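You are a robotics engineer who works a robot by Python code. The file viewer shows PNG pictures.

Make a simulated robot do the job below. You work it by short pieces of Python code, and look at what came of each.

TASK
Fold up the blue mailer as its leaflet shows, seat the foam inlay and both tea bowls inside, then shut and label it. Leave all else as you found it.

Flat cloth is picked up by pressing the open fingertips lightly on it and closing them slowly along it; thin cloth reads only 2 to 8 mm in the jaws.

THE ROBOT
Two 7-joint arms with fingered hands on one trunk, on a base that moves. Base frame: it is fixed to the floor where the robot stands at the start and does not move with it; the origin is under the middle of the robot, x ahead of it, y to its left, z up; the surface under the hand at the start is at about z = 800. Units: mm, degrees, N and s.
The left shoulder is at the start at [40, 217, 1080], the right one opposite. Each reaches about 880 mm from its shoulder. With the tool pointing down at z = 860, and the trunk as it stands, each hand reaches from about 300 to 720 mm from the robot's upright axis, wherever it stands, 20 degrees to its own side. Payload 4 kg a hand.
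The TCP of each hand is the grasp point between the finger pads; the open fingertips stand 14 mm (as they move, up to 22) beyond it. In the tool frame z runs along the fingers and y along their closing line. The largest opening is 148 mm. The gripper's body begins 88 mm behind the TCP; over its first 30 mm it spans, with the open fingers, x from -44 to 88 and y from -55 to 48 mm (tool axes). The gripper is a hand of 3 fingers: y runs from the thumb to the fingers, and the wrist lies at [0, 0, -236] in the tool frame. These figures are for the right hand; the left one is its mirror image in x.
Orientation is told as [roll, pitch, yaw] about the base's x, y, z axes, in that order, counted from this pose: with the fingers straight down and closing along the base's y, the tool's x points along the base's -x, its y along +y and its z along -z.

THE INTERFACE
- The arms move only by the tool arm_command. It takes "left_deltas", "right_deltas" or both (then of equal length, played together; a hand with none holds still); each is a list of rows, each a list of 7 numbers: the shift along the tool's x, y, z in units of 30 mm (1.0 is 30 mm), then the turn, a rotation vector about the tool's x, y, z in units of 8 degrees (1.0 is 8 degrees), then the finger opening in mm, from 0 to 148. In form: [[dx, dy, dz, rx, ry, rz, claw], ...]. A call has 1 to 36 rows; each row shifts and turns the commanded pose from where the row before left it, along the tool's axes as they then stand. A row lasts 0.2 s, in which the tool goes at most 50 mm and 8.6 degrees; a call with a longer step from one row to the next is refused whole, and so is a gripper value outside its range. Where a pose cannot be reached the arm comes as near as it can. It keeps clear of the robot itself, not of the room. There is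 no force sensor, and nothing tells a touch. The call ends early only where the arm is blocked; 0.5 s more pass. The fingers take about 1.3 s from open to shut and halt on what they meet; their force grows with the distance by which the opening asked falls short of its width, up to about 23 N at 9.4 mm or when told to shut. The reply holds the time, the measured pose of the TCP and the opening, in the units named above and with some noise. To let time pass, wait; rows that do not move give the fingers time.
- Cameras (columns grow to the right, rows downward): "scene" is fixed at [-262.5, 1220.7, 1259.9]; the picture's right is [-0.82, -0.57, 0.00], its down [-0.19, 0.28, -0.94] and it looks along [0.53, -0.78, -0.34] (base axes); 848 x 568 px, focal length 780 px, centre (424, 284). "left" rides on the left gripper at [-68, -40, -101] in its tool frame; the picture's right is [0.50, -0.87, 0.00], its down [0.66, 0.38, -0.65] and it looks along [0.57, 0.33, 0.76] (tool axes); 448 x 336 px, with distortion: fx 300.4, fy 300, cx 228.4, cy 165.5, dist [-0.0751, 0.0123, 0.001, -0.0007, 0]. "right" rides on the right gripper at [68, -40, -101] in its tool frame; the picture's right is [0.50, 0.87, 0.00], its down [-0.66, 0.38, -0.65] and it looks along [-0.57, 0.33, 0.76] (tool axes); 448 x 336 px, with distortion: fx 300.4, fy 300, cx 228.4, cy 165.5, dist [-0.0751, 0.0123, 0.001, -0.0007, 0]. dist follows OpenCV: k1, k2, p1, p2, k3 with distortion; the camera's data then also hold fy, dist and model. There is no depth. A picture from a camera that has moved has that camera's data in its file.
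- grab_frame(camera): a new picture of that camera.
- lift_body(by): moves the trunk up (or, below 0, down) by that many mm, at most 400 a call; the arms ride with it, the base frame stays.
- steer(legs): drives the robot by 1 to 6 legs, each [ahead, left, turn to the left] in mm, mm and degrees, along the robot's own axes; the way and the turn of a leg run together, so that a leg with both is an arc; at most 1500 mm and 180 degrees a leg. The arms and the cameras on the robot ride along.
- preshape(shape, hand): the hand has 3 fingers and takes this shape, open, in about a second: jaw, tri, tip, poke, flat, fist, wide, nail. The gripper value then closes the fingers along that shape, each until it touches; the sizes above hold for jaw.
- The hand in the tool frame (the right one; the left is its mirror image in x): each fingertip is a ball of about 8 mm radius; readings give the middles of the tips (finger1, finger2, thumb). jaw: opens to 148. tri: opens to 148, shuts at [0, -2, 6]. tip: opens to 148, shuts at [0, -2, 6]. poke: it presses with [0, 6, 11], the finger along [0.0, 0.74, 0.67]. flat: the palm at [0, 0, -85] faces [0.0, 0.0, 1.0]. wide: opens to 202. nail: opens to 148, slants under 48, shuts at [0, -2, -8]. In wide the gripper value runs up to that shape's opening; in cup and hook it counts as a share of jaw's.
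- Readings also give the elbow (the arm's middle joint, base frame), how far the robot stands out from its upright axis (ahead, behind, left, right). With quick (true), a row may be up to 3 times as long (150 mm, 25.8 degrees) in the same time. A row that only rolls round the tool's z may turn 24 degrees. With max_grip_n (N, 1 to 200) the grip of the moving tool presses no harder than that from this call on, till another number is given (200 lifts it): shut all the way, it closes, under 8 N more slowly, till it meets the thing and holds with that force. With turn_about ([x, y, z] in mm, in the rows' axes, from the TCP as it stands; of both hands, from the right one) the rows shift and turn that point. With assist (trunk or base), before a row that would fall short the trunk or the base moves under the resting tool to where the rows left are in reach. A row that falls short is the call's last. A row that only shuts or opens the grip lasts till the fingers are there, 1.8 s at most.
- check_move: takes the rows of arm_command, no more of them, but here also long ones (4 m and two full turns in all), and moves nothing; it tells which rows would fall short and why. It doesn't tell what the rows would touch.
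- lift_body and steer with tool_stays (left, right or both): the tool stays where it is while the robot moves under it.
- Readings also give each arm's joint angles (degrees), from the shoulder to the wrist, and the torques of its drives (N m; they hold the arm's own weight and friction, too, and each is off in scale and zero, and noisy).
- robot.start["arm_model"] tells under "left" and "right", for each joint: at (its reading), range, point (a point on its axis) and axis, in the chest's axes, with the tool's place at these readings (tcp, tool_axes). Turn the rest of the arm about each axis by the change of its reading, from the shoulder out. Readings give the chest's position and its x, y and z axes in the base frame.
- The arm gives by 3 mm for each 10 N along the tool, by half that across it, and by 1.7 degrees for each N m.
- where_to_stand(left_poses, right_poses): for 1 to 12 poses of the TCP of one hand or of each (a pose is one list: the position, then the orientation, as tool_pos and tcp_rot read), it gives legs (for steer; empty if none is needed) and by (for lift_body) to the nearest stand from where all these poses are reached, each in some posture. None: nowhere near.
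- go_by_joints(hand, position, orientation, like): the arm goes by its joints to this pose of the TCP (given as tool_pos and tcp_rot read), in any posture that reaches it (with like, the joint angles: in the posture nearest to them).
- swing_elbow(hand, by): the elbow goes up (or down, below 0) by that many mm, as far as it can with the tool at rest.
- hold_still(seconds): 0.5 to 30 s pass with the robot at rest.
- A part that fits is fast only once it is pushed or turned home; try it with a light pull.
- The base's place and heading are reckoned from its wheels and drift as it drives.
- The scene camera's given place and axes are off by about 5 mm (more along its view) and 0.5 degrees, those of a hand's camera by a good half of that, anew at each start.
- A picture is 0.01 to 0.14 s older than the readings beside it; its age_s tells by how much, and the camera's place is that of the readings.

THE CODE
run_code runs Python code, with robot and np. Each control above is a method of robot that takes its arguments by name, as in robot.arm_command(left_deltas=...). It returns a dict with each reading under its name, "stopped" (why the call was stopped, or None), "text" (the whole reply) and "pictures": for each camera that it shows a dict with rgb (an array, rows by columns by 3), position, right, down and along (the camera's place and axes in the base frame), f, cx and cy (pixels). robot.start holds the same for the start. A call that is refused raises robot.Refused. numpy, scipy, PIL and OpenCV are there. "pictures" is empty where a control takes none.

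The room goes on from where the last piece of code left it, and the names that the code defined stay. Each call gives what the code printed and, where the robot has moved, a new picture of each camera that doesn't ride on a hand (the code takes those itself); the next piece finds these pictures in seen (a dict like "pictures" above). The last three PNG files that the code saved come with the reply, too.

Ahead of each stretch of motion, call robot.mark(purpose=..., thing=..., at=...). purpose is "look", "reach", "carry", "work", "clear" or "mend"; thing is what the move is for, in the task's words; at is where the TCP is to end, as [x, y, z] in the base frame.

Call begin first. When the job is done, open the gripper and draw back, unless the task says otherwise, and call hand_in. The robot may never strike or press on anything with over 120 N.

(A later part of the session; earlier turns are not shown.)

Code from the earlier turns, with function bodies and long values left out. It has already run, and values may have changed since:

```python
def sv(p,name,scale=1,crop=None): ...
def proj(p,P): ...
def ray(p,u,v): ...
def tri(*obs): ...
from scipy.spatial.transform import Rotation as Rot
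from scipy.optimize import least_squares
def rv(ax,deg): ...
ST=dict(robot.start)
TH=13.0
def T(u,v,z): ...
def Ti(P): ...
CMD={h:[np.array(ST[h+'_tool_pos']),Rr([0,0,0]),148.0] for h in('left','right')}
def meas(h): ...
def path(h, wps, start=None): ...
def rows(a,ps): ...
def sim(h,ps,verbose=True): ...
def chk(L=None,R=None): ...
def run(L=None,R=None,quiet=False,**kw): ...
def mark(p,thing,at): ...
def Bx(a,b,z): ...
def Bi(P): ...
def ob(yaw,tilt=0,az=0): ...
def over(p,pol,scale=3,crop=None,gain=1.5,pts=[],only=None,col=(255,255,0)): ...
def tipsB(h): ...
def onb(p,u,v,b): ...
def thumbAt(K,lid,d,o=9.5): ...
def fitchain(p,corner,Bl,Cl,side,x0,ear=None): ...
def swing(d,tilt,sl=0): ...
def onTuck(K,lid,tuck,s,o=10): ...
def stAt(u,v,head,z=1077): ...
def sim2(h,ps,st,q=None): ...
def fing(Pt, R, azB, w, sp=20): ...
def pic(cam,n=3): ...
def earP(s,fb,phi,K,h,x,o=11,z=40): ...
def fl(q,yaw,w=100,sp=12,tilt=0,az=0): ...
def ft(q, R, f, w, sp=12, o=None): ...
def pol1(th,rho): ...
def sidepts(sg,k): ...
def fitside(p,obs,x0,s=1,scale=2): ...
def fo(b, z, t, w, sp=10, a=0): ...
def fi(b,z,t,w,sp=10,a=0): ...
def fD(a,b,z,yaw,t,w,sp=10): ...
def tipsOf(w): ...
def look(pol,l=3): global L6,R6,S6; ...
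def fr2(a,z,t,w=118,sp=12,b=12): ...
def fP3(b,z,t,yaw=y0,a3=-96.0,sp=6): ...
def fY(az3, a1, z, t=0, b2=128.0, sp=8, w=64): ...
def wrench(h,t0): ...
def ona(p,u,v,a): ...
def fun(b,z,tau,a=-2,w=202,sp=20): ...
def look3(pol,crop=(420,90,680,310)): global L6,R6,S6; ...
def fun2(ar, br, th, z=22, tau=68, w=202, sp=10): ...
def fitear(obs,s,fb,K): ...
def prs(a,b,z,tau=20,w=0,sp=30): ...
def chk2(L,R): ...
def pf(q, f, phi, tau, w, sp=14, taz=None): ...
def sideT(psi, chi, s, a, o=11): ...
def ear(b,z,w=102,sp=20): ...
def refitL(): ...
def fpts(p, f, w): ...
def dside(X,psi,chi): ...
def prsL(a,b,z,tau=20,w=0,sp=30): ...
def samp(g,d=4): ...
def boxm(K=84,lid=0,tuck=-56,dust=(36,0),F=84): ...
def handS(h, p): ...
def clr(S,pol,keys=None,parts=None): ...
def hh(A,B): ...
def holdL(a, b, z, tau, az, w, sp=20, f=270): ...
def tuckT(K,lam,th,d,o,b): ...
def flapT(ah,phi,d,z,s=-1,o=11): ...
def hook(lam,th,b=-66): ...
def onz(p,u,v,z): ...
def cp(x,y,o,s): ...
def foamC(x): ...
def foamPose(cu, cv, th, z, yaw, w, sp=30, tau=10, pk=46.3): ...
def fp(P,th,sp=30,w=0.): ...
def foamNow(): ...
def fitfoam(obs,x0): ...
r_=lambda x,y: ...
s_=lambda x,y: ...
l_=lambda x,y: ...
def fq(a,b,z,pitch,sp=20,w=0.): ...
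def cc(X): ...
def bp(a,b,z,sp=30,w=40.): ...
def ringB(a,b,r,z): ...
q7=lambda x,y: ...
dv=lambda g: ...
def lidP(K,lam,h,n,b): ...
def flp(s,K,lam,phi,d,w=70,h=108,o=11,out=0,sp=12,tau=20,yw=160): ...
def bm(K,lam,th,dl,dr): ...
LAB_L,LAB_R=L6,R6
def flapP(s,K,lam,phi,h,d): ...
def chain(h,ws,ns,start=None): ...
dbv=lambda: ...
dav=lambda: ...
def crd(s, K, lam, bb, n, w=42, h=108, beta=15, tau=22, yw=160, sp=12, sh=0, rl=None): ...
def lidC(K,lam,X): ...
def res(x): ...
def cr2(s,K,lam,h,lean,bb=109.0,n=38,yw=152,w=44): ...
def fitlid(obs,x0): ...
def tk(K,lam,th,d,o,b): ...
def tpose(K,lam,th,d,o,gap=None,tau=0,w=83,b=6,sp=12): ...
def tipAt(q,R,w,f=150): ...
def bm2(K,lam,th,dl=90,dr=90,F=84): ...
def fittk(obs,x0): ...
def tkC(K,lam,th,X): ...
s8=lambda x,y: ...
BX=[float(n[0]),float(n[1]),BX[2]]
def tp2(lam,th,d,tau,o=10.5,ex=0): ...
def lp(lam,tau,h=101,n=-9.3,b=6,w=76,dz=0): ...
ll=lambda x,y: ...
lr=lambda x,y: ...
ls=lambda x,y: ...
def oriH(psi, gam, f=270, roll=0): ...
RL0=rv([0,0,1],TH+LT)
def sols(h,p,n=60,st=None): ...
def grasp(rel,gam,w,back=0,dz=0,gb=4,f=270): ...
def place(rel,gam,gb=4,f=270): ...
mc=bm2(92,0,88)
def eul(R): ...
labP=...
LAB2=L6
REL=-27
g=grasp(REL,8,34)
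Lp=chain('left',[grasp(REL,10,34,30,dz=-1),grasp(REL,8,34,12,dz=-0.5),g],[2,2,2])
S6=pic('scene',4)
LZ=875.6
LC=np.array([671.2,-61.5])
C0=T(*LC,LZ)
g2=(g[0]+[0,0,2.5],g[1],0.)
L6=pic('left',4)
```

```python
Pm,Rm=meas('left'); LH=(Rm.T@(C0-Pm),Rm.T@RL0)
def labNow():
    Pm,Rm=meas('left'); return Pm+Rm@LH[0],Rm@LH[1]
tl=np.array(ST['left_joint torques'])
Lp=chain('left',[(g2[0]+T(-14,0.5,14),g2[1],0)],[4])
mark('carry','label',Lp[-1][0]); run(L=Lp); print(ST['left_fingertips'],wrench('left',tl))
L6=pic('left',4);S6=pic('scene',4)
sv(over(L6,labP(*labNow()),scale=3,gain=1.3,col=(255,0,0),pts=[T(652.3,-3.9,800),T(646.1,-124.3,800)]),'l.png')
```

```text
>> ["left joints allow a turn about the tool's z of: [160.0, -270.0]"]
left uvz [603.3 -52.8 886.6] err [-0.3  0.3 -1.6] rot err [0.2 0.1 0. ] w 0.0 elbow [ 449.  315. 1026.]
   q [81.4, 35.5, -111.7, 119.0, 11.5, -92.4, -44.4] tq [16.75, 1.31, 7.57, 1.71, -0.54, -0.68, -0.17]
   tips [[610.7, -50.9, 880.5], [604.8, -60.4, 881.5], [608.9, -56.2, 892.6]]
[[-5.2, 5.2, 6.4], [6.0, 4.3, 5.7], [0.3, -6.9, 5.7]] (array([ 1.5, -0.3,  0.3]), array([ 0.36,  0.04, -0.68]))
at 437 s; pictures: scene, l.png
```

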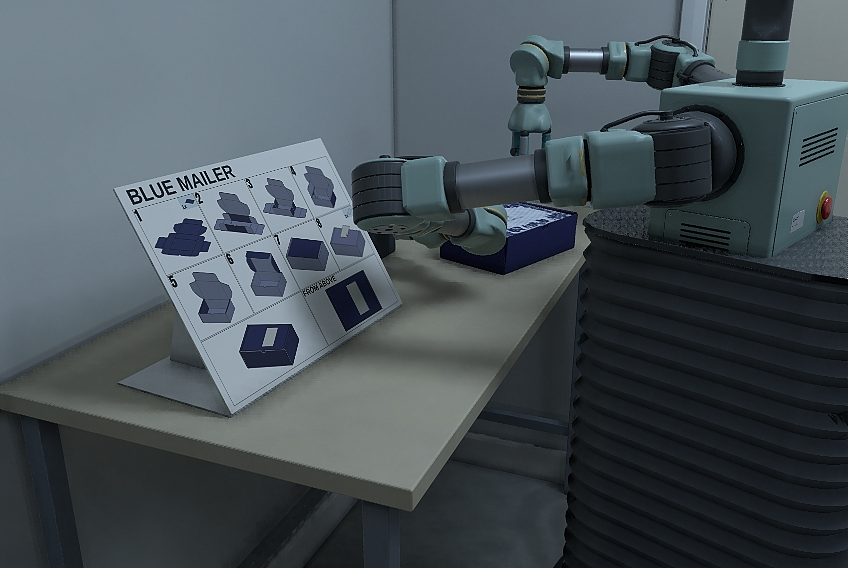

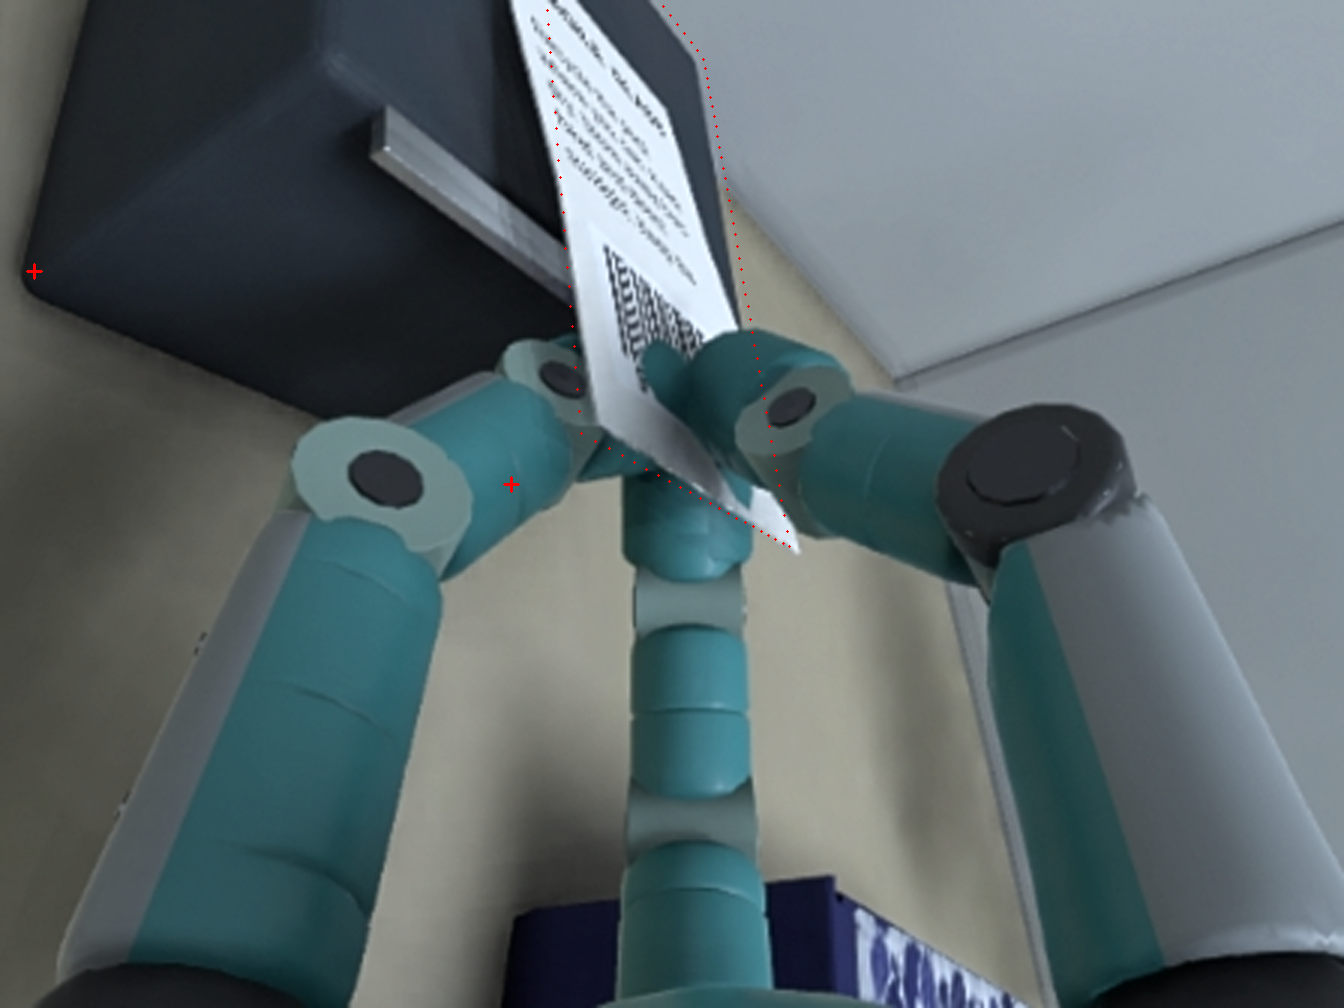

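```python
Lp=path('left',[(g2[0]+T(-38,0,42),g2[1],0,14),(g2[0]+T(-75,-12,68),rv([0,0,1],-3)@g2[1],0,20)])
chk(L=Lp)
mark('carry','label',Lp[-1][0]); run(L=Lp); print(ST['left_fingertips'])
L6=pic('left',4);S6=pic('scene',4);R6=pic('right',4)
sv(over(L6,labP(*labNow()),scale=3,gain=1.3,col=(255,0,0)),'l.png'); sv(over(R6,labP(*labNow()),scale=3,gain=1.3,col=(255,0,0)),'o.png'); sv(over(S6,labP(*labNow()),scale=6,gain=1.5,crop=(340,130,540,290)),'s.png')
```

```text
left 6 rows; ik err 0.3 elbow v 308.0 316.0 z 1029.0 end [ 453.  308. 1039.] q [  83.   35. -107.  131.   22. -104.  -46.]
   every row is in reach
>> ["left joints allow a turn about the tool's z of: [170.0, -240.0]"]
left uvz [544.3 -67.2 942.3] err [ 1.7 -1.6  0.1] rot err [ 0.2  0.3 -0. ] w 0.0 elbow [ 454.  311. 1040.]
   q [84.1, 34.5, -106.1, 132.6, 23.7, -105.1, -46.5] tq [16.37, 1.04, 7.61, 1.85, -0.55, -0.64, -0.08]
   tips [[551.8, -65.7, 936.2], [544.4, -74.9, 937.6], [549.8, -70.9, 948.3]]
[[-5.2, 5.2, 6.4], [6.5, 4.0, 4.8], [0.3, -6.9, 5.7]]
at 439 s; pictures: scene, l.png, o.png, s.png
```

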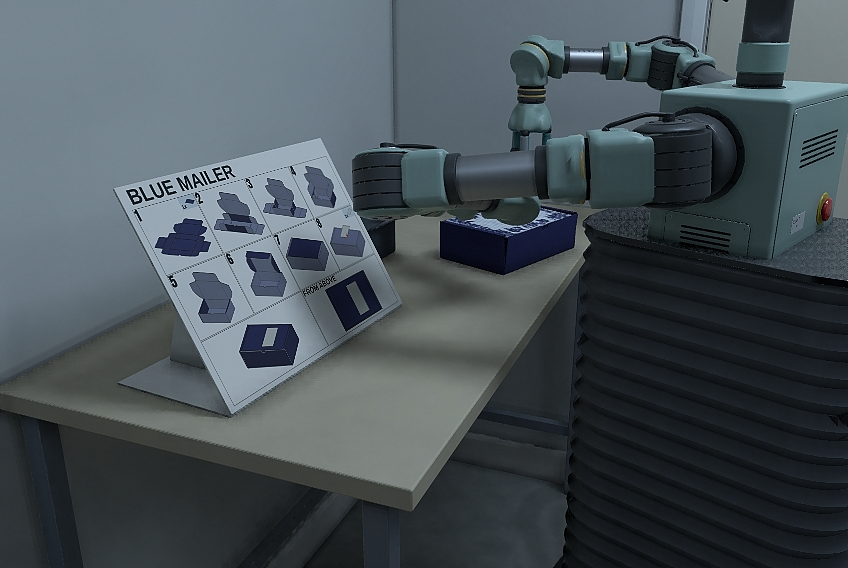

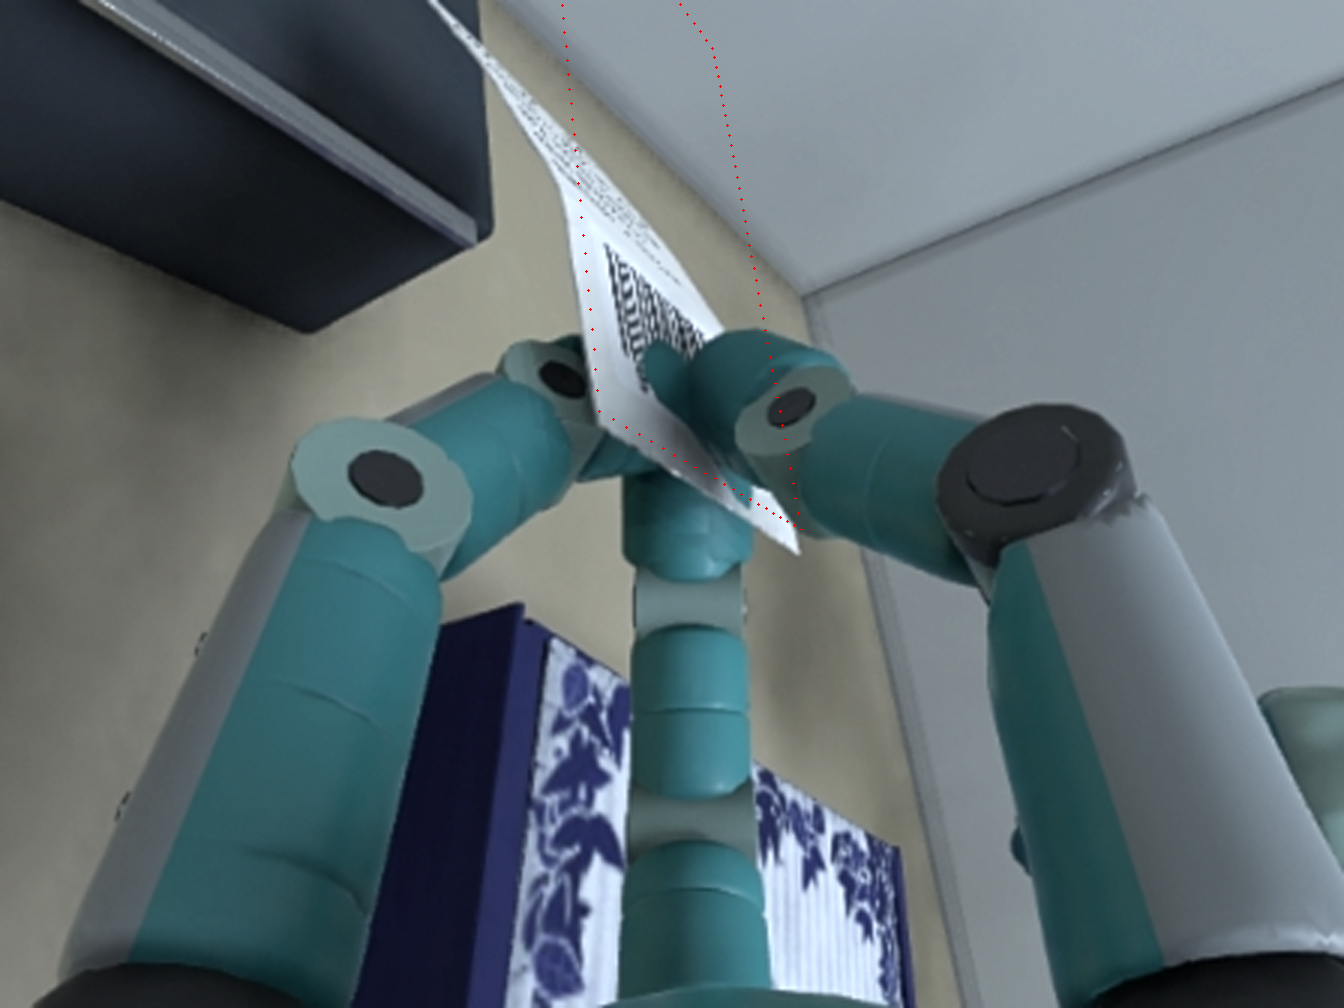

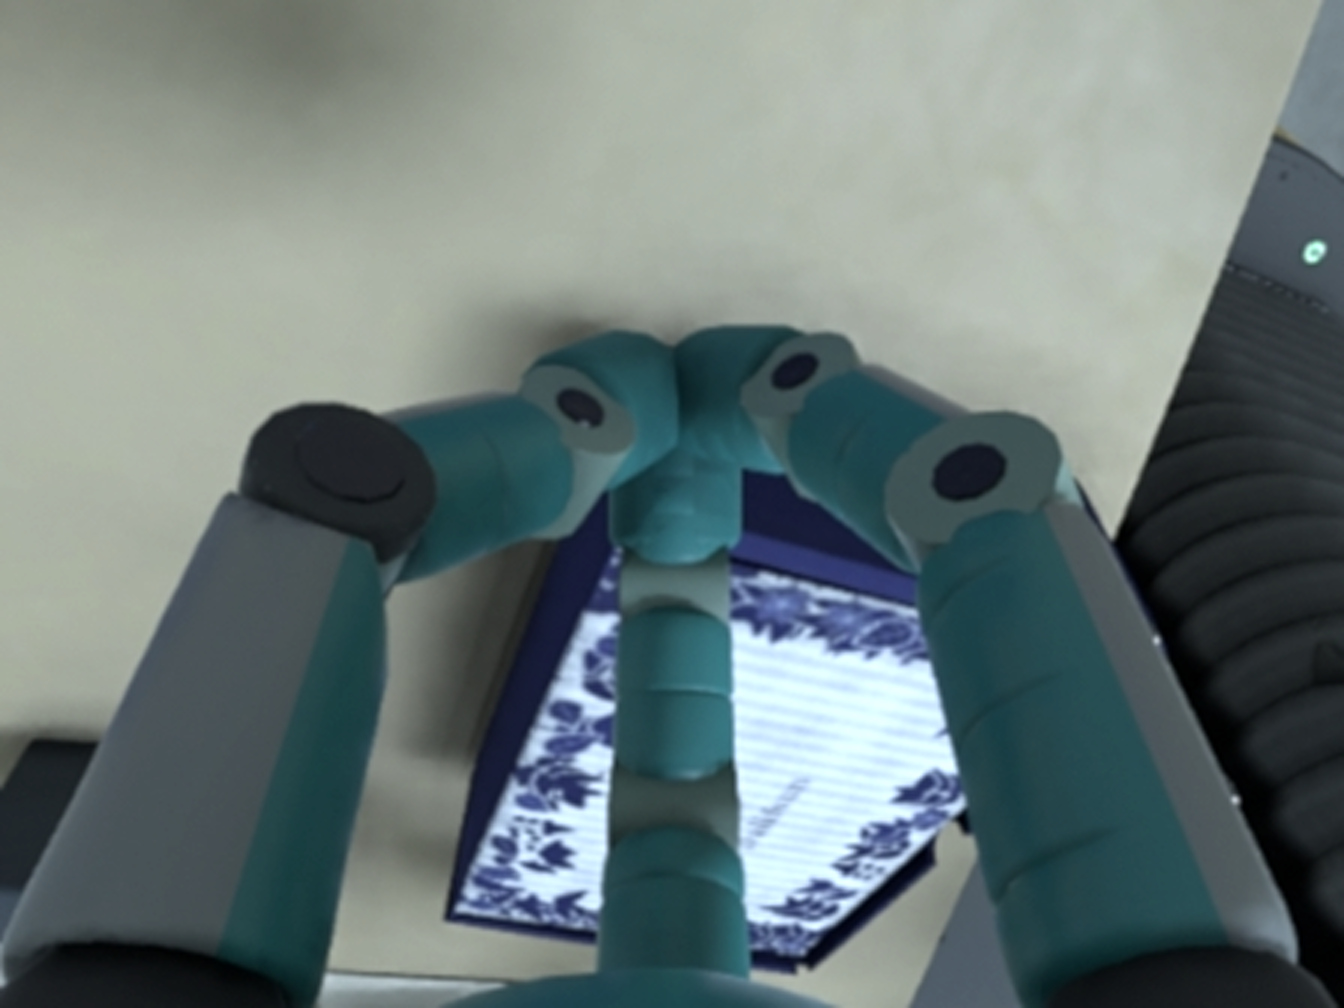

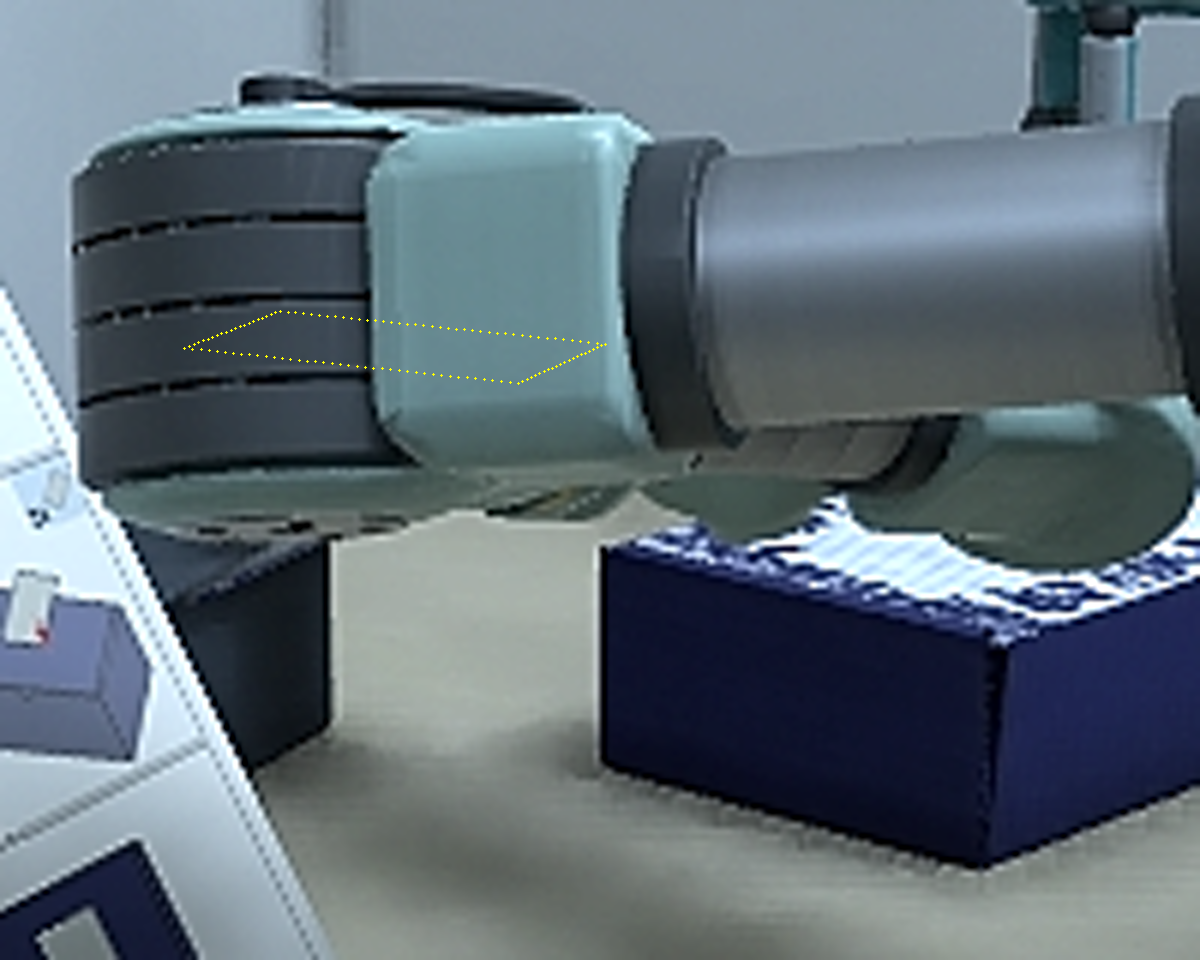

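```python
LAB3=L6
sv(np.clip(L6['rgb']*1.2,0,255),'l.png',7,(130,0,290,195))
```

```text
at 439 s; pictures: l.png
```

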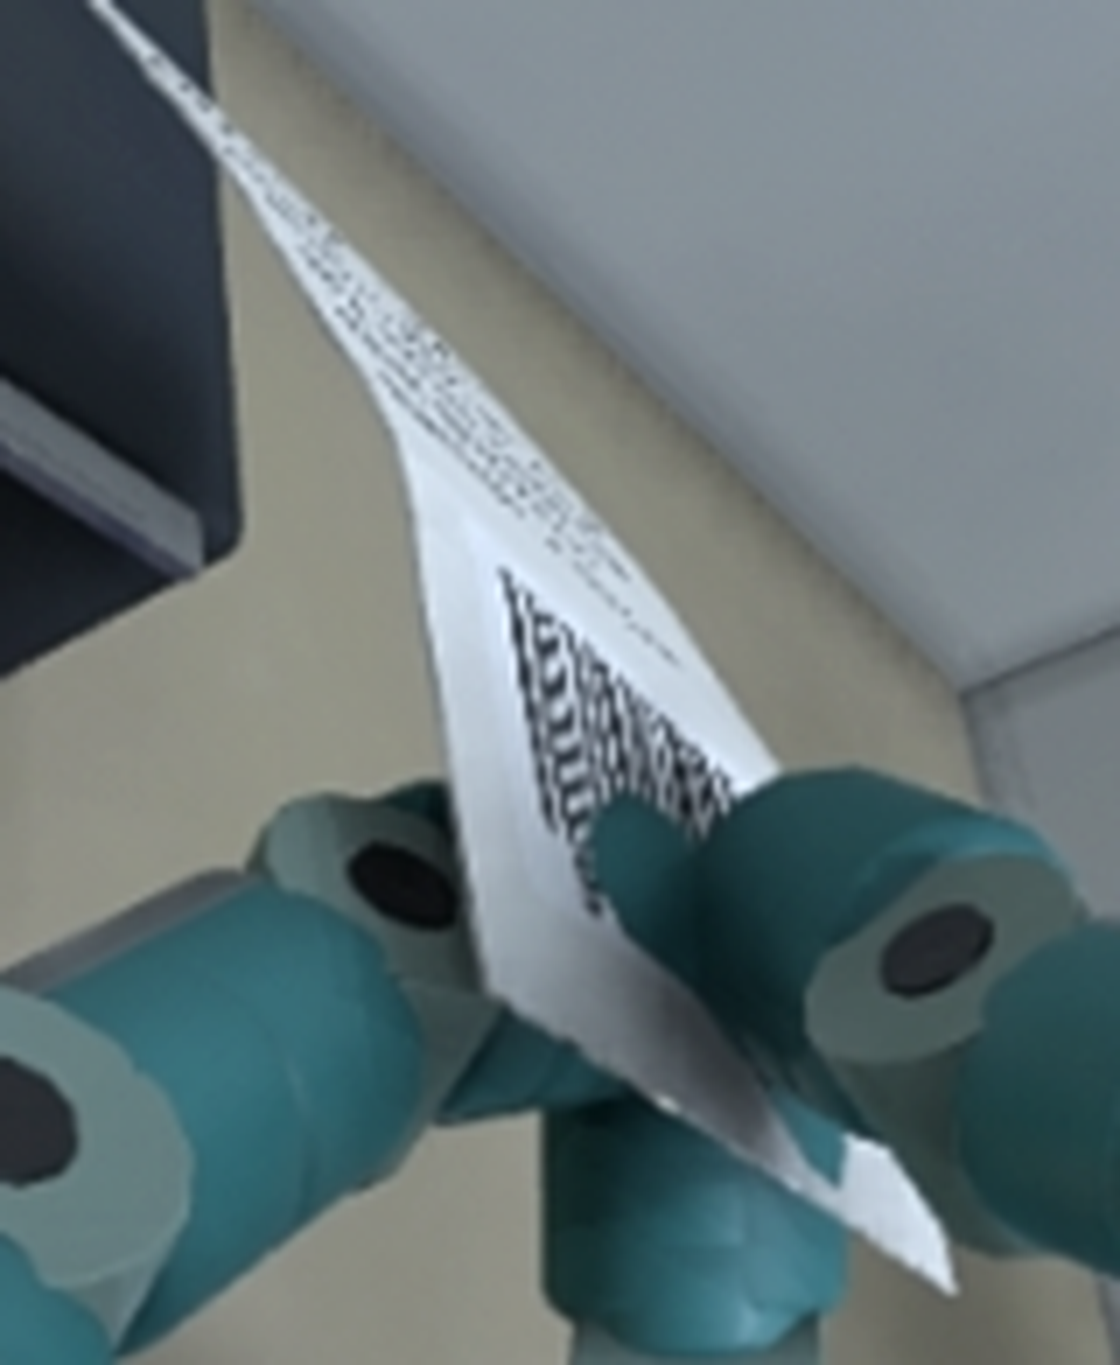

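```python
z7=lambda x,y:cp(x,y,(130,0),7)
def labShape(N,A,h1,h2,s1=39,s2=78):
    # N: middle of near edge, A: axes of the near piece; returns centre line points and axes
    A2=A@rv([0,1,0],h1); A3=A2@rv([0,1,0],h2); P1=N+A[:,0]*s1; P2=P1+A2[:,0]*(s2-s1); P3=P2+A3[:,0]*(117-s2); return np.array([N,P1,P2,P3]),A[:,1]
Cn,An=labNow(); N0=Cn-An[:,0]*58.5
def dline(U,q):
    q=np.array(q); return min(np.linalg.norm(a+(b-a)*np.clip((q-a)@(b-a)/((b-a)@(b-a)),0,1)-q) for a,b in zip(U[:-1],U[1:]))
def mk(x): return labShape(N0+An@x[:3],An@Rot.from_rotvec(np.radians(x[3:6])).as_matrix(),x[6],x[7],x[8],x[8]+(117-x[8])/2)
def res(x):
    Cc,y=mk(x); UL=proj(LAB3,Cc+30.4*y); UR=proj(LAB3,Cc-30.4*y)
    r=list(UL[0]-z7(490,992))+list(UR[0]-z7(958,1297))+list((UL[1]-z7(403,440))*[1,0.3])
    r+=[dline(UL,z7(*q)) for q in[(450,780),(425,600),(350,360),(280,250),(215,155),(90,3)]]
    r+=[dline(UR,z7(*q)) for q in[(780,768),(700,655),(610,530),(470,375),(330,222),(215,105)]]
    return r+list(x[:3]*[.5,.5,.5])+list(x[3:6]*.15)+[(x[8]-39)*.3]
o=least_squares(res,[0,0,0,0,3,0,18,5,39.]); x=o.x; print(x.round(1),np.round(o.fun,1))
Cc,y=mk(x); print(Ti(Cc).round(1),Ti(y).round(3),Ti(meas('left')[0]))
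def labPoly(Cc,y): return {'lab':Bi(np.r_[Cc+30.4*y,(Cc-30.4*y)[::-1]])}
sv(over(LAB3,labPoly(Cc,y),scale=5,gain=1.2,crop=(130,0,290,195),col=(255,0,0)),'l.png')
```

```text
[-11.4  21.6   9.8   7.2   0.3   7.3  21.9   5.2  26.7] [ 0.9  3.2 -3.7 -7.7 -0.9 -0.9  1.   0.3  0.6  0.4  0.7  1.2  0.4  0.8
  1.1  0.4  0.1  4.7 -5.7 10.8  4.9  1.1  0.1  1.1 -3.7]
[[529.5 -50.  954.1]
 [556.2 -48.9 954. ]
 [598.  -45.2 937.3]
 [638.  -41.  916.8]] [-0.04   0.991  0.124] [544.34108044 -67.17170645 942.3       ]
at 439 s; pictures: l.png
```

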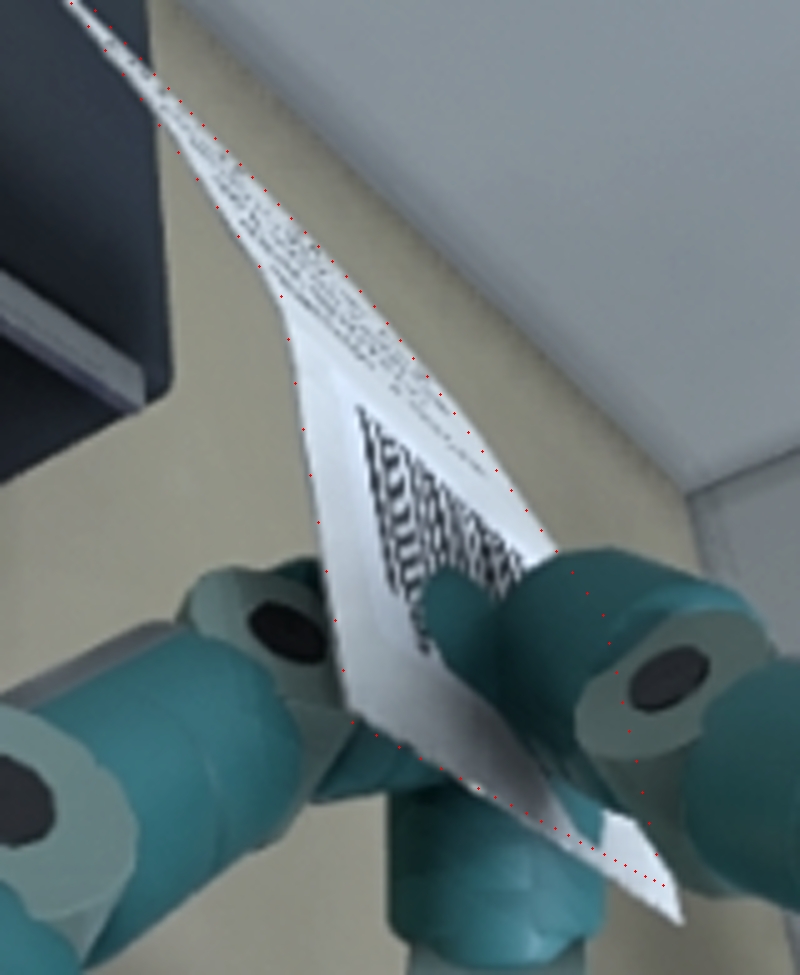

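```python
def res(x):
    Cc,y=mk(x); UL=proj(LAB3,Cc+30.4*y); UR=proj(LAB3,Cc-30.4*y)
    r=list((UL[0]-z7(490,992))*.5)+list((UR[0]-z7(958,1297))*.1)+list((UL[1]-z7(403,440))*[1,0.3])
    r+=[dline(UL,z7(*q)) for q in[(450,780),(425,600),(350,360),(280,250),(215,155),(90,3)]]
    r+=[dline(UR,z7(*q)) for q in[(780,768),(700,655),(610,530),(470,375),(330,222),(215,105)]]
    return r+list(x[:3]*3)+list(x[3:6]*[.3,.2,1])+[(x[8]-39)*.3]
o=least_squares(res,[0,0,0,0,3,0,18,5,39.]); x=o.x; print(x.round(1),np.round(o.fun,1))
Cc,y=mk(x); print(Ti(Cc).round(1),Ti(y).round(3),Ti(meas('left')[0]))
sv(over(LAB3,labPoly(Cc,y),scale=5,gain=1.2,crop=(130,0,290,195),col=(255,0,0)),'l.png')
```

```text
[ 0.9  1.8 -1.1  7.2  1.4 12.3 20.4  6.5 34.9] [ 3.5  3.3 -1.2 -2.  -1.1 -0.8  3.9  1.6  0.   1.1  1.6  0.1  1.2  0.
  0.5  1.6  0.3  6.1  2.8  5.3 -3.2  2.2  0.3 12.3 -1.2]
[[540.1 -70.8 943.1]
 [574.7 -66.3 942.7]
 [612.4 -59.6 928. ]
 [648.2 -52.6 909.1]] [-0.126  0.984  0.127] [544.34108044 -67.17170645 942.3       ]
at 439 s; pictures: l.png
```

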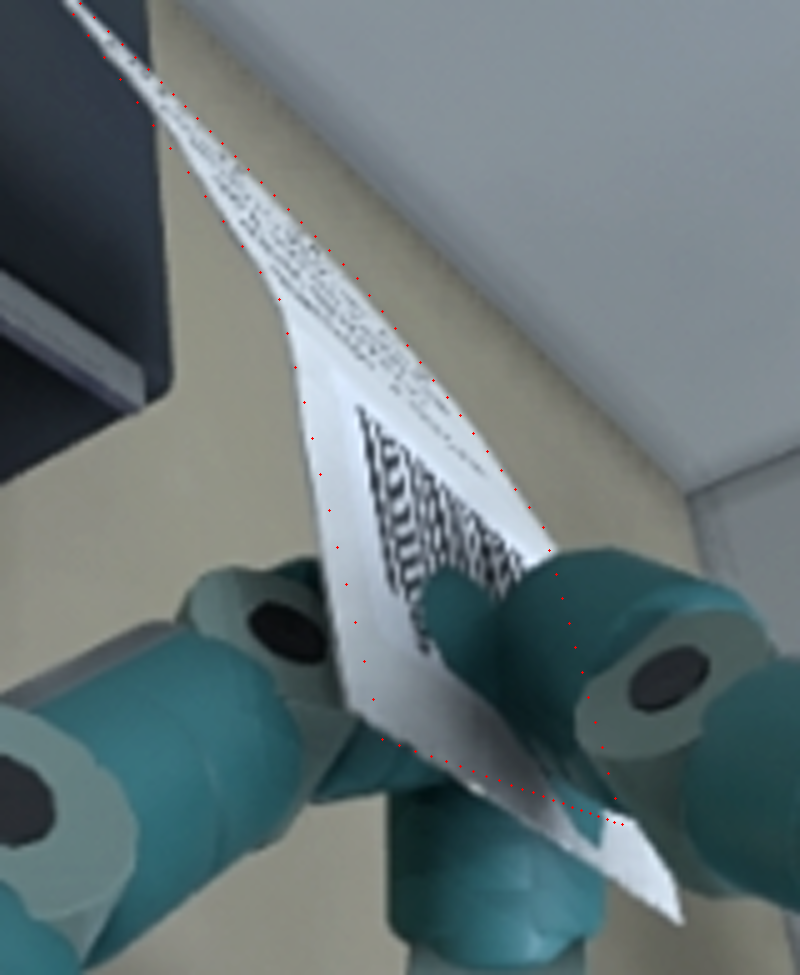

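```python
NH=LH[0]-LH[1][:,0]*58.5   # middle of the near edge, in the hand
def lay(a,b,z,pitch,yaw=0,w=0.,sp=30):
    A=rv([0,0,1],TH+BX[2]+yaw)@rv([0,1,0],pitch); R=A@LH[1].T; return (Bx(a,b,z)-R@NH,R,w,sp)
Lp=path('left',[lay(-30,60,147,3,8,sp=36),lay(-52,-19,143,7,sp=24)])
Rp=path('right',[(Bx(98,-150,125),ob(62,22,90),0,8)])
fut=path('left',[lay(-56,-19,104,13,sp=20)],start=Lp[-1]); print(clr(handS('left',fut[-1]),mc,keys=('lid','front')))
sim('left',Lp+fut); sim('right',Rp); print([min(clr(handS('left',p),mc).values())[0] for p in Lp],len(Lp),len(Rp))
n=max(len(Lp),len(Rp)); t=robot.check_move(left_deltas=rows(CMD['left'],Lp+[Lp[-1]]*(n-len(Lp))+fut),right_deltas=rows(CMD['right'],Rp+[Rp[-1]]*(n-len(Rp)+len(fut))))['text'].split('\n')[0]; print(t)
tgt={'t':np.array([[58.5,11.4,74.5],[58.5,-49.4,74.5],[-58.5,-49.4,74.5],[-58.5,11.4,74.5]])}
if t.startswith('every'):
    mark('carry','label',fut[-1][0]); run(L=Lp,R=Rp)
    L6=pic('left',4);S6=pic('scene',4);R6=pic('right',4)
    sv(over(L6,{**tgt,'lid':mc['lid']},scale=3,gain=1.2,col=(255,0,0)),'l.png'); sv(over(R6,{**tgt,'lid':mc['lid']},scale=3,gain=1.2,col=(255,0,0)),'o.png'); sv(over(S6,tgt,scale=8,gain=1.5,crop=(436,150,596,280),col=(255,0,0)),'s.png')
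```

```text
{'front': (6, '150'), 'lid': (2, '150')}
left 10 rows; ik err 0.0 elbow v 157.0 289.0 z 983.0 end [438. 162. 983.] q [  75.   11.  -99.  134.   40. -117.  -44.]
right 8 rows; ik err 0.3 elbow v -461.0 -448.0 z 1109.0 end [ 161. -461. 1109.] q [  95.   39.  -87.   66. -102.  105.   24.]
[39, 42, 43, 41, 41, 41, 40, 40] 8 8
every row is in reach
>> ["left joints allow a turn about the tool's z of: [150.0, -140.0]", "right joints allow a turn about the tool's z of: [150.0, -190.0]"]
left uvz [ 380.3 -192.3  939.9] err [ 0.5  0.3 -0.6] rot err [0.2 0.2 0.1] w 0.0 elbow [438. 156. 995.]
   q [76.7, 10.2, -96.6, 136.9, 41.7, -123.9, -44.8] tq [16.07, 0.67, 7.02, 2.03, -0.52, -0.62, -0.11]
   tips [[387.2, -192.6, 933.0], [377.8, -199.5, 935.2], [385.2, -197.6, 945.1]]
right uvz [ 470.  -371.7  924.7] err [ 1.6 -0.2 -0.3] rot err [-0.  -0.2 -0.3] w 0.2 elbow [ 159. -461. 1113.]
   q [95.5, 39.4, -87.1, 67.6, -102.3, 104.3, 24.8] tq [20.63, -2.88, 7.5, 0.21, 0.33, 0.27, -0.23]
   tips [[465.0, -370.3, 917.9], [472.4, -364.2, 920.5], [475.3, -374.0, 919.1]]
at 442 s; pictures: scene, l.png, o.png, s.png
```

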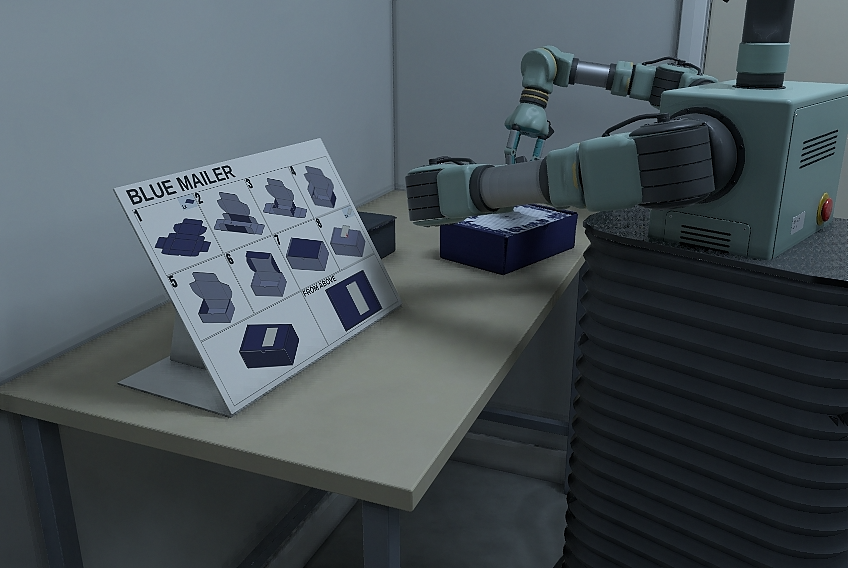

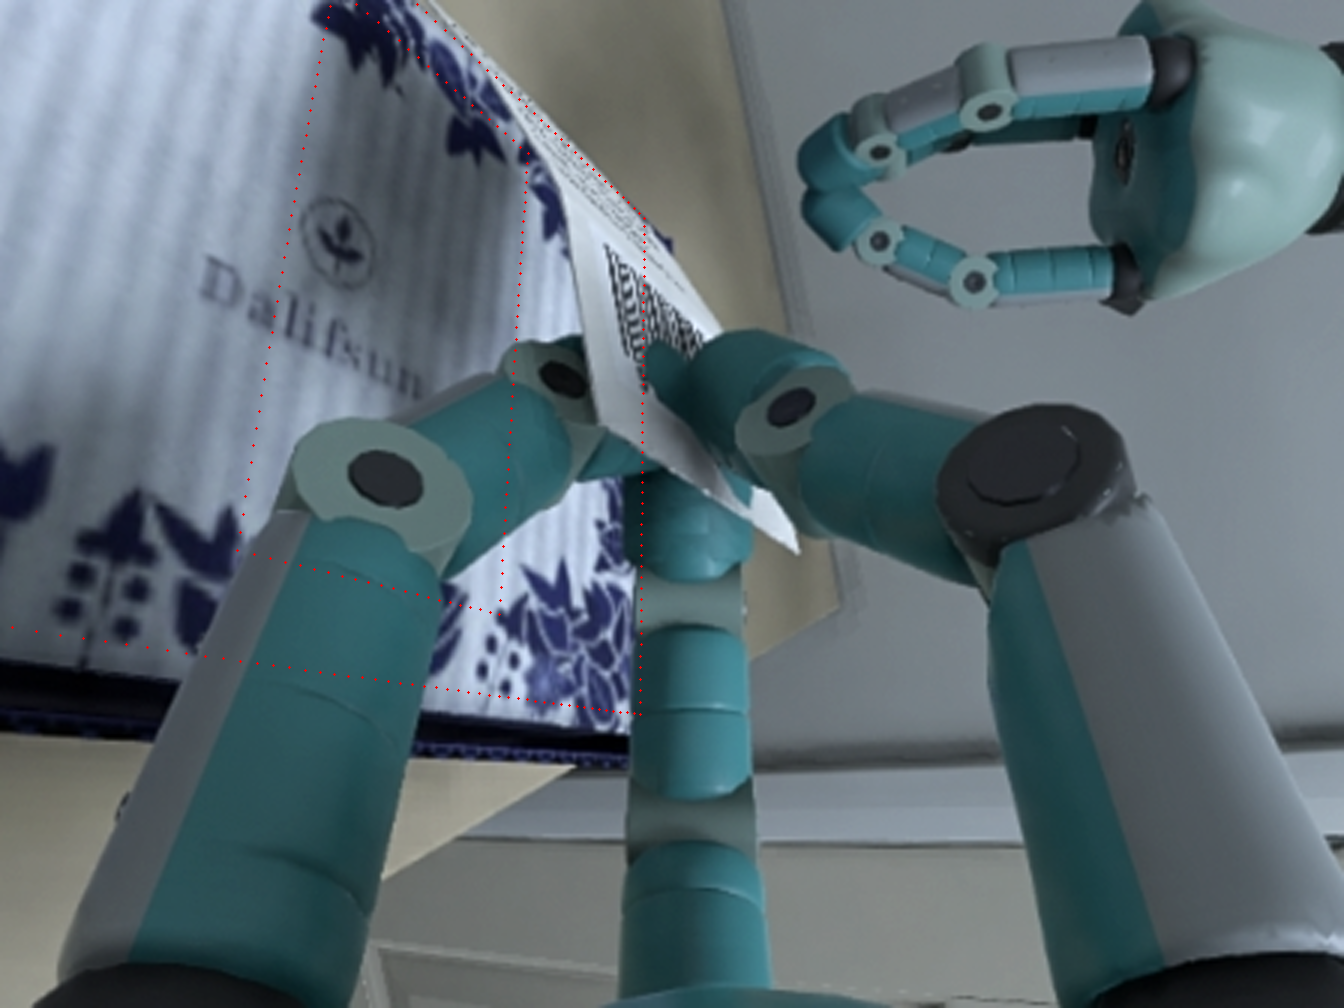

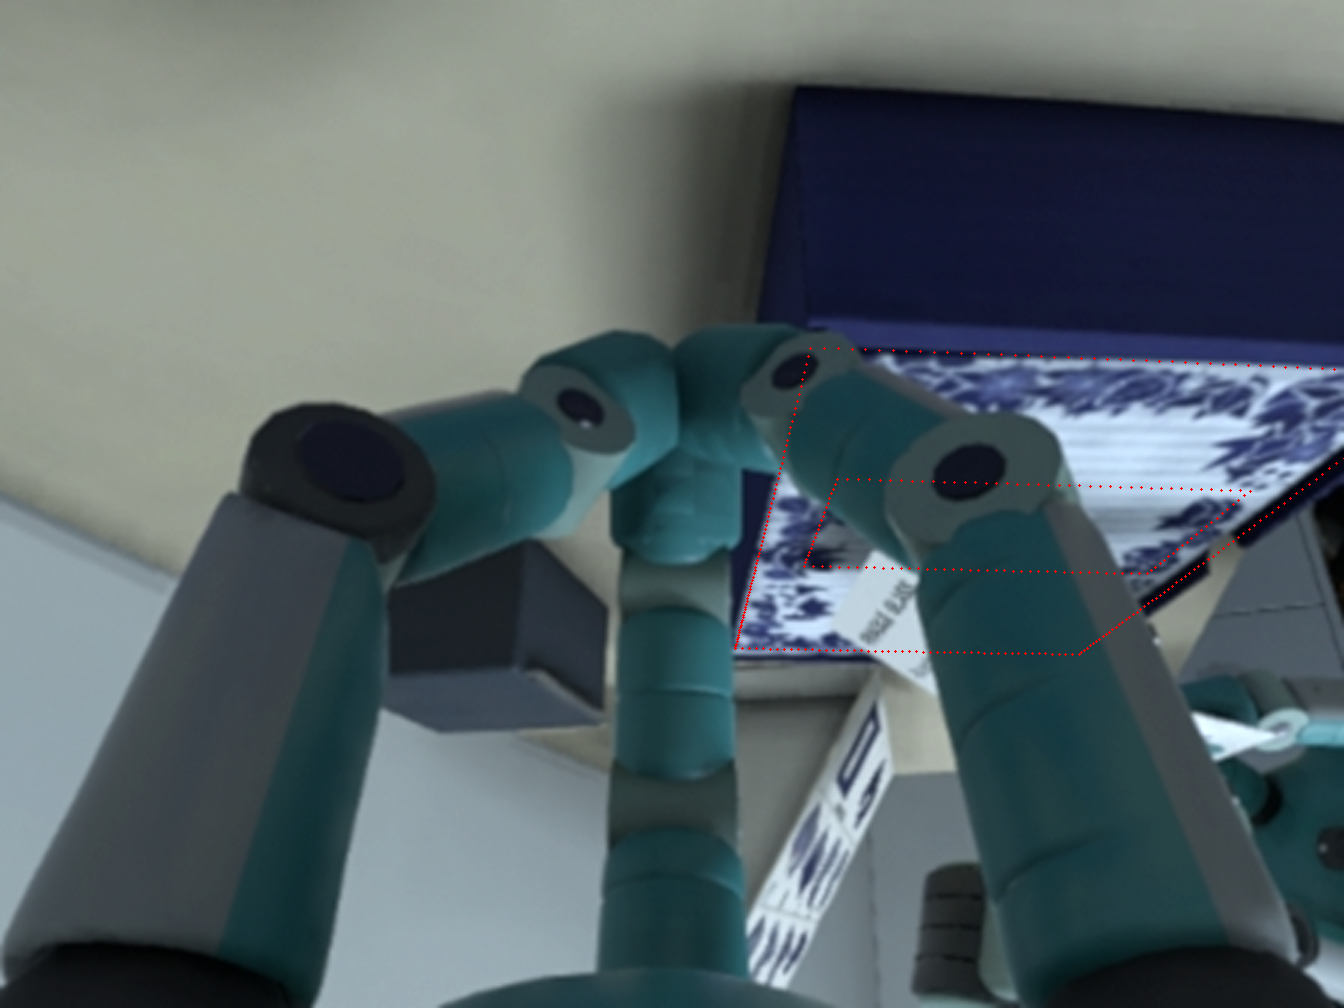

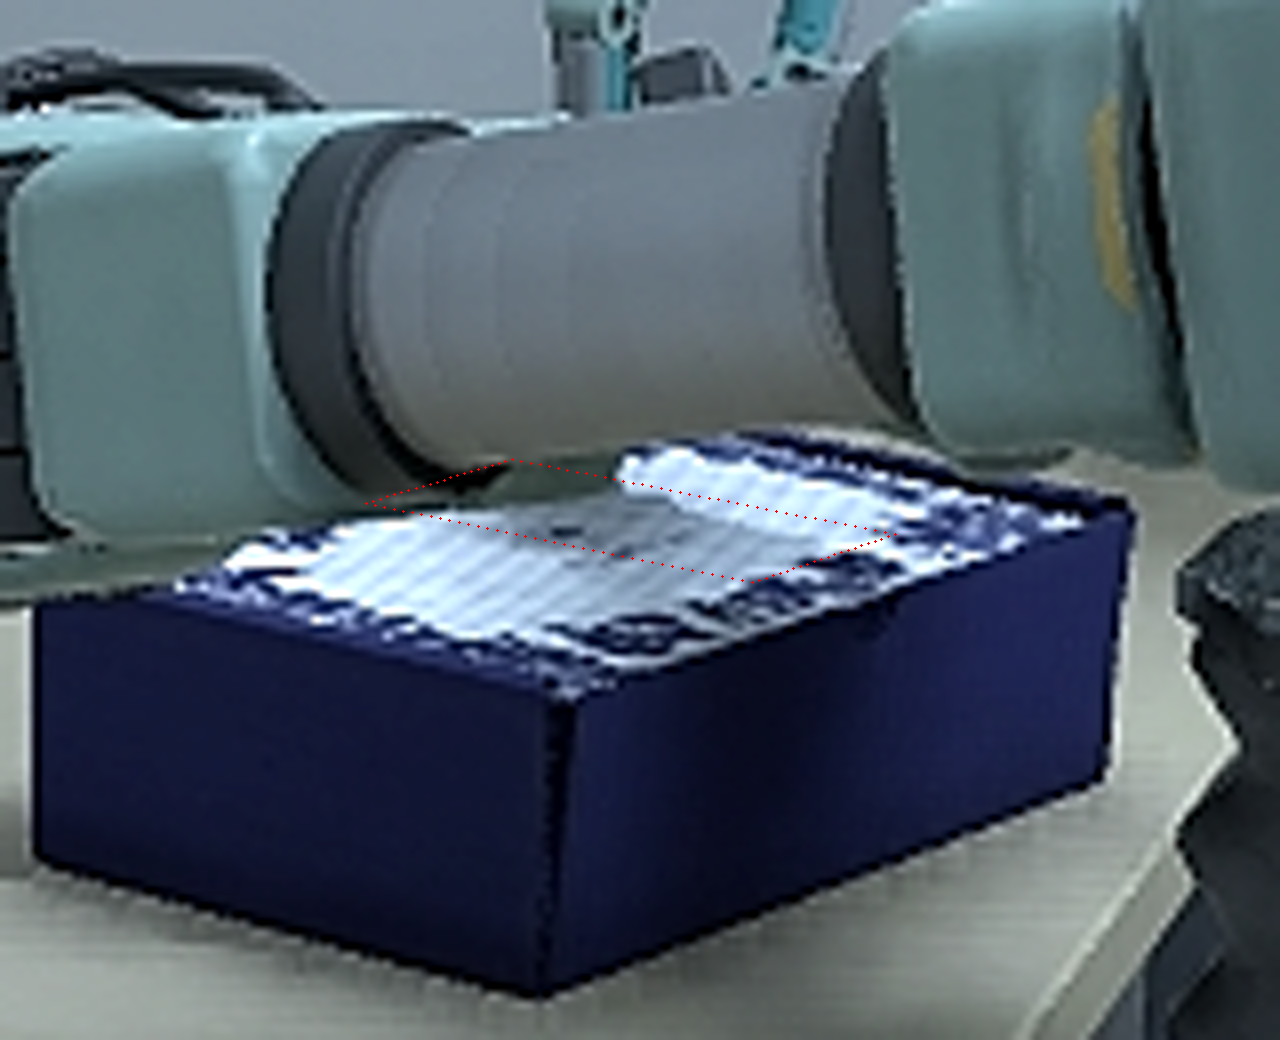

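```python
def plane_hit(p,uv,pl,a,b):
    n=np.cross(ray(pl,*a),ray(pl,*b)); d=ray(p,*uv); return p['position']+d*((pl['position']-p['position'])@n)/(d@n)
FR=plane_hit(R6,r_(873,552),L6,r_(432,0),r_(560,130)); FL=plane_hit(R6,r_(828,627),L6,r_(422,0),r_(500,92))
print(Bi(FR).round(1),Bi(FL).round(1),np.linalg.norm(FR-FL).round(1),proj(L6,FR)*3,proj(L6,FL)*3)
NR,e=tri((R6,*r_(1278,737)),(L6,*r_(800,553))); print('NR',Bi(NR).round(1),np.round(e,1))
for b in(-60,-55,-50,-45,-40): print(b,onb(R6,*r_(873,552),b).round(1),onb(R6,*r_(828,627),b+60.5).round(1))
sv(np.clip(R6['rgb']*1.3,0,255),'o.png',7,(260,150,448,270)); sv(np.clip(L6['rgb']*1.3,0,255),'l.png',7,(120,0,290,120))
```

```text
[ 49.5 -44.5  93.2] [51.3 15.7 93.5] 60.2 [575.15906022 145.5451837 ] [380.12831077 -49.00730616]
NR [-53.6 -44.  142.5] [2.7 2.7]
-60 [ 53.3 -60.  100.1] [54.2  0.5 98.8]
-55 [ 52.1 -55.   97.9] [53.2  5.5 97. ]
-50 [ 50.8 -50.   95.7] [52.3 10.5 95.3]
-45 [ 49.6 -45.   93.5] [51.4 15.5 93.6]
-40 [ 48.3 -40.   91.2] [50.4 20.5 91.8]
at 442 s; pictures: o.png, l.png
```

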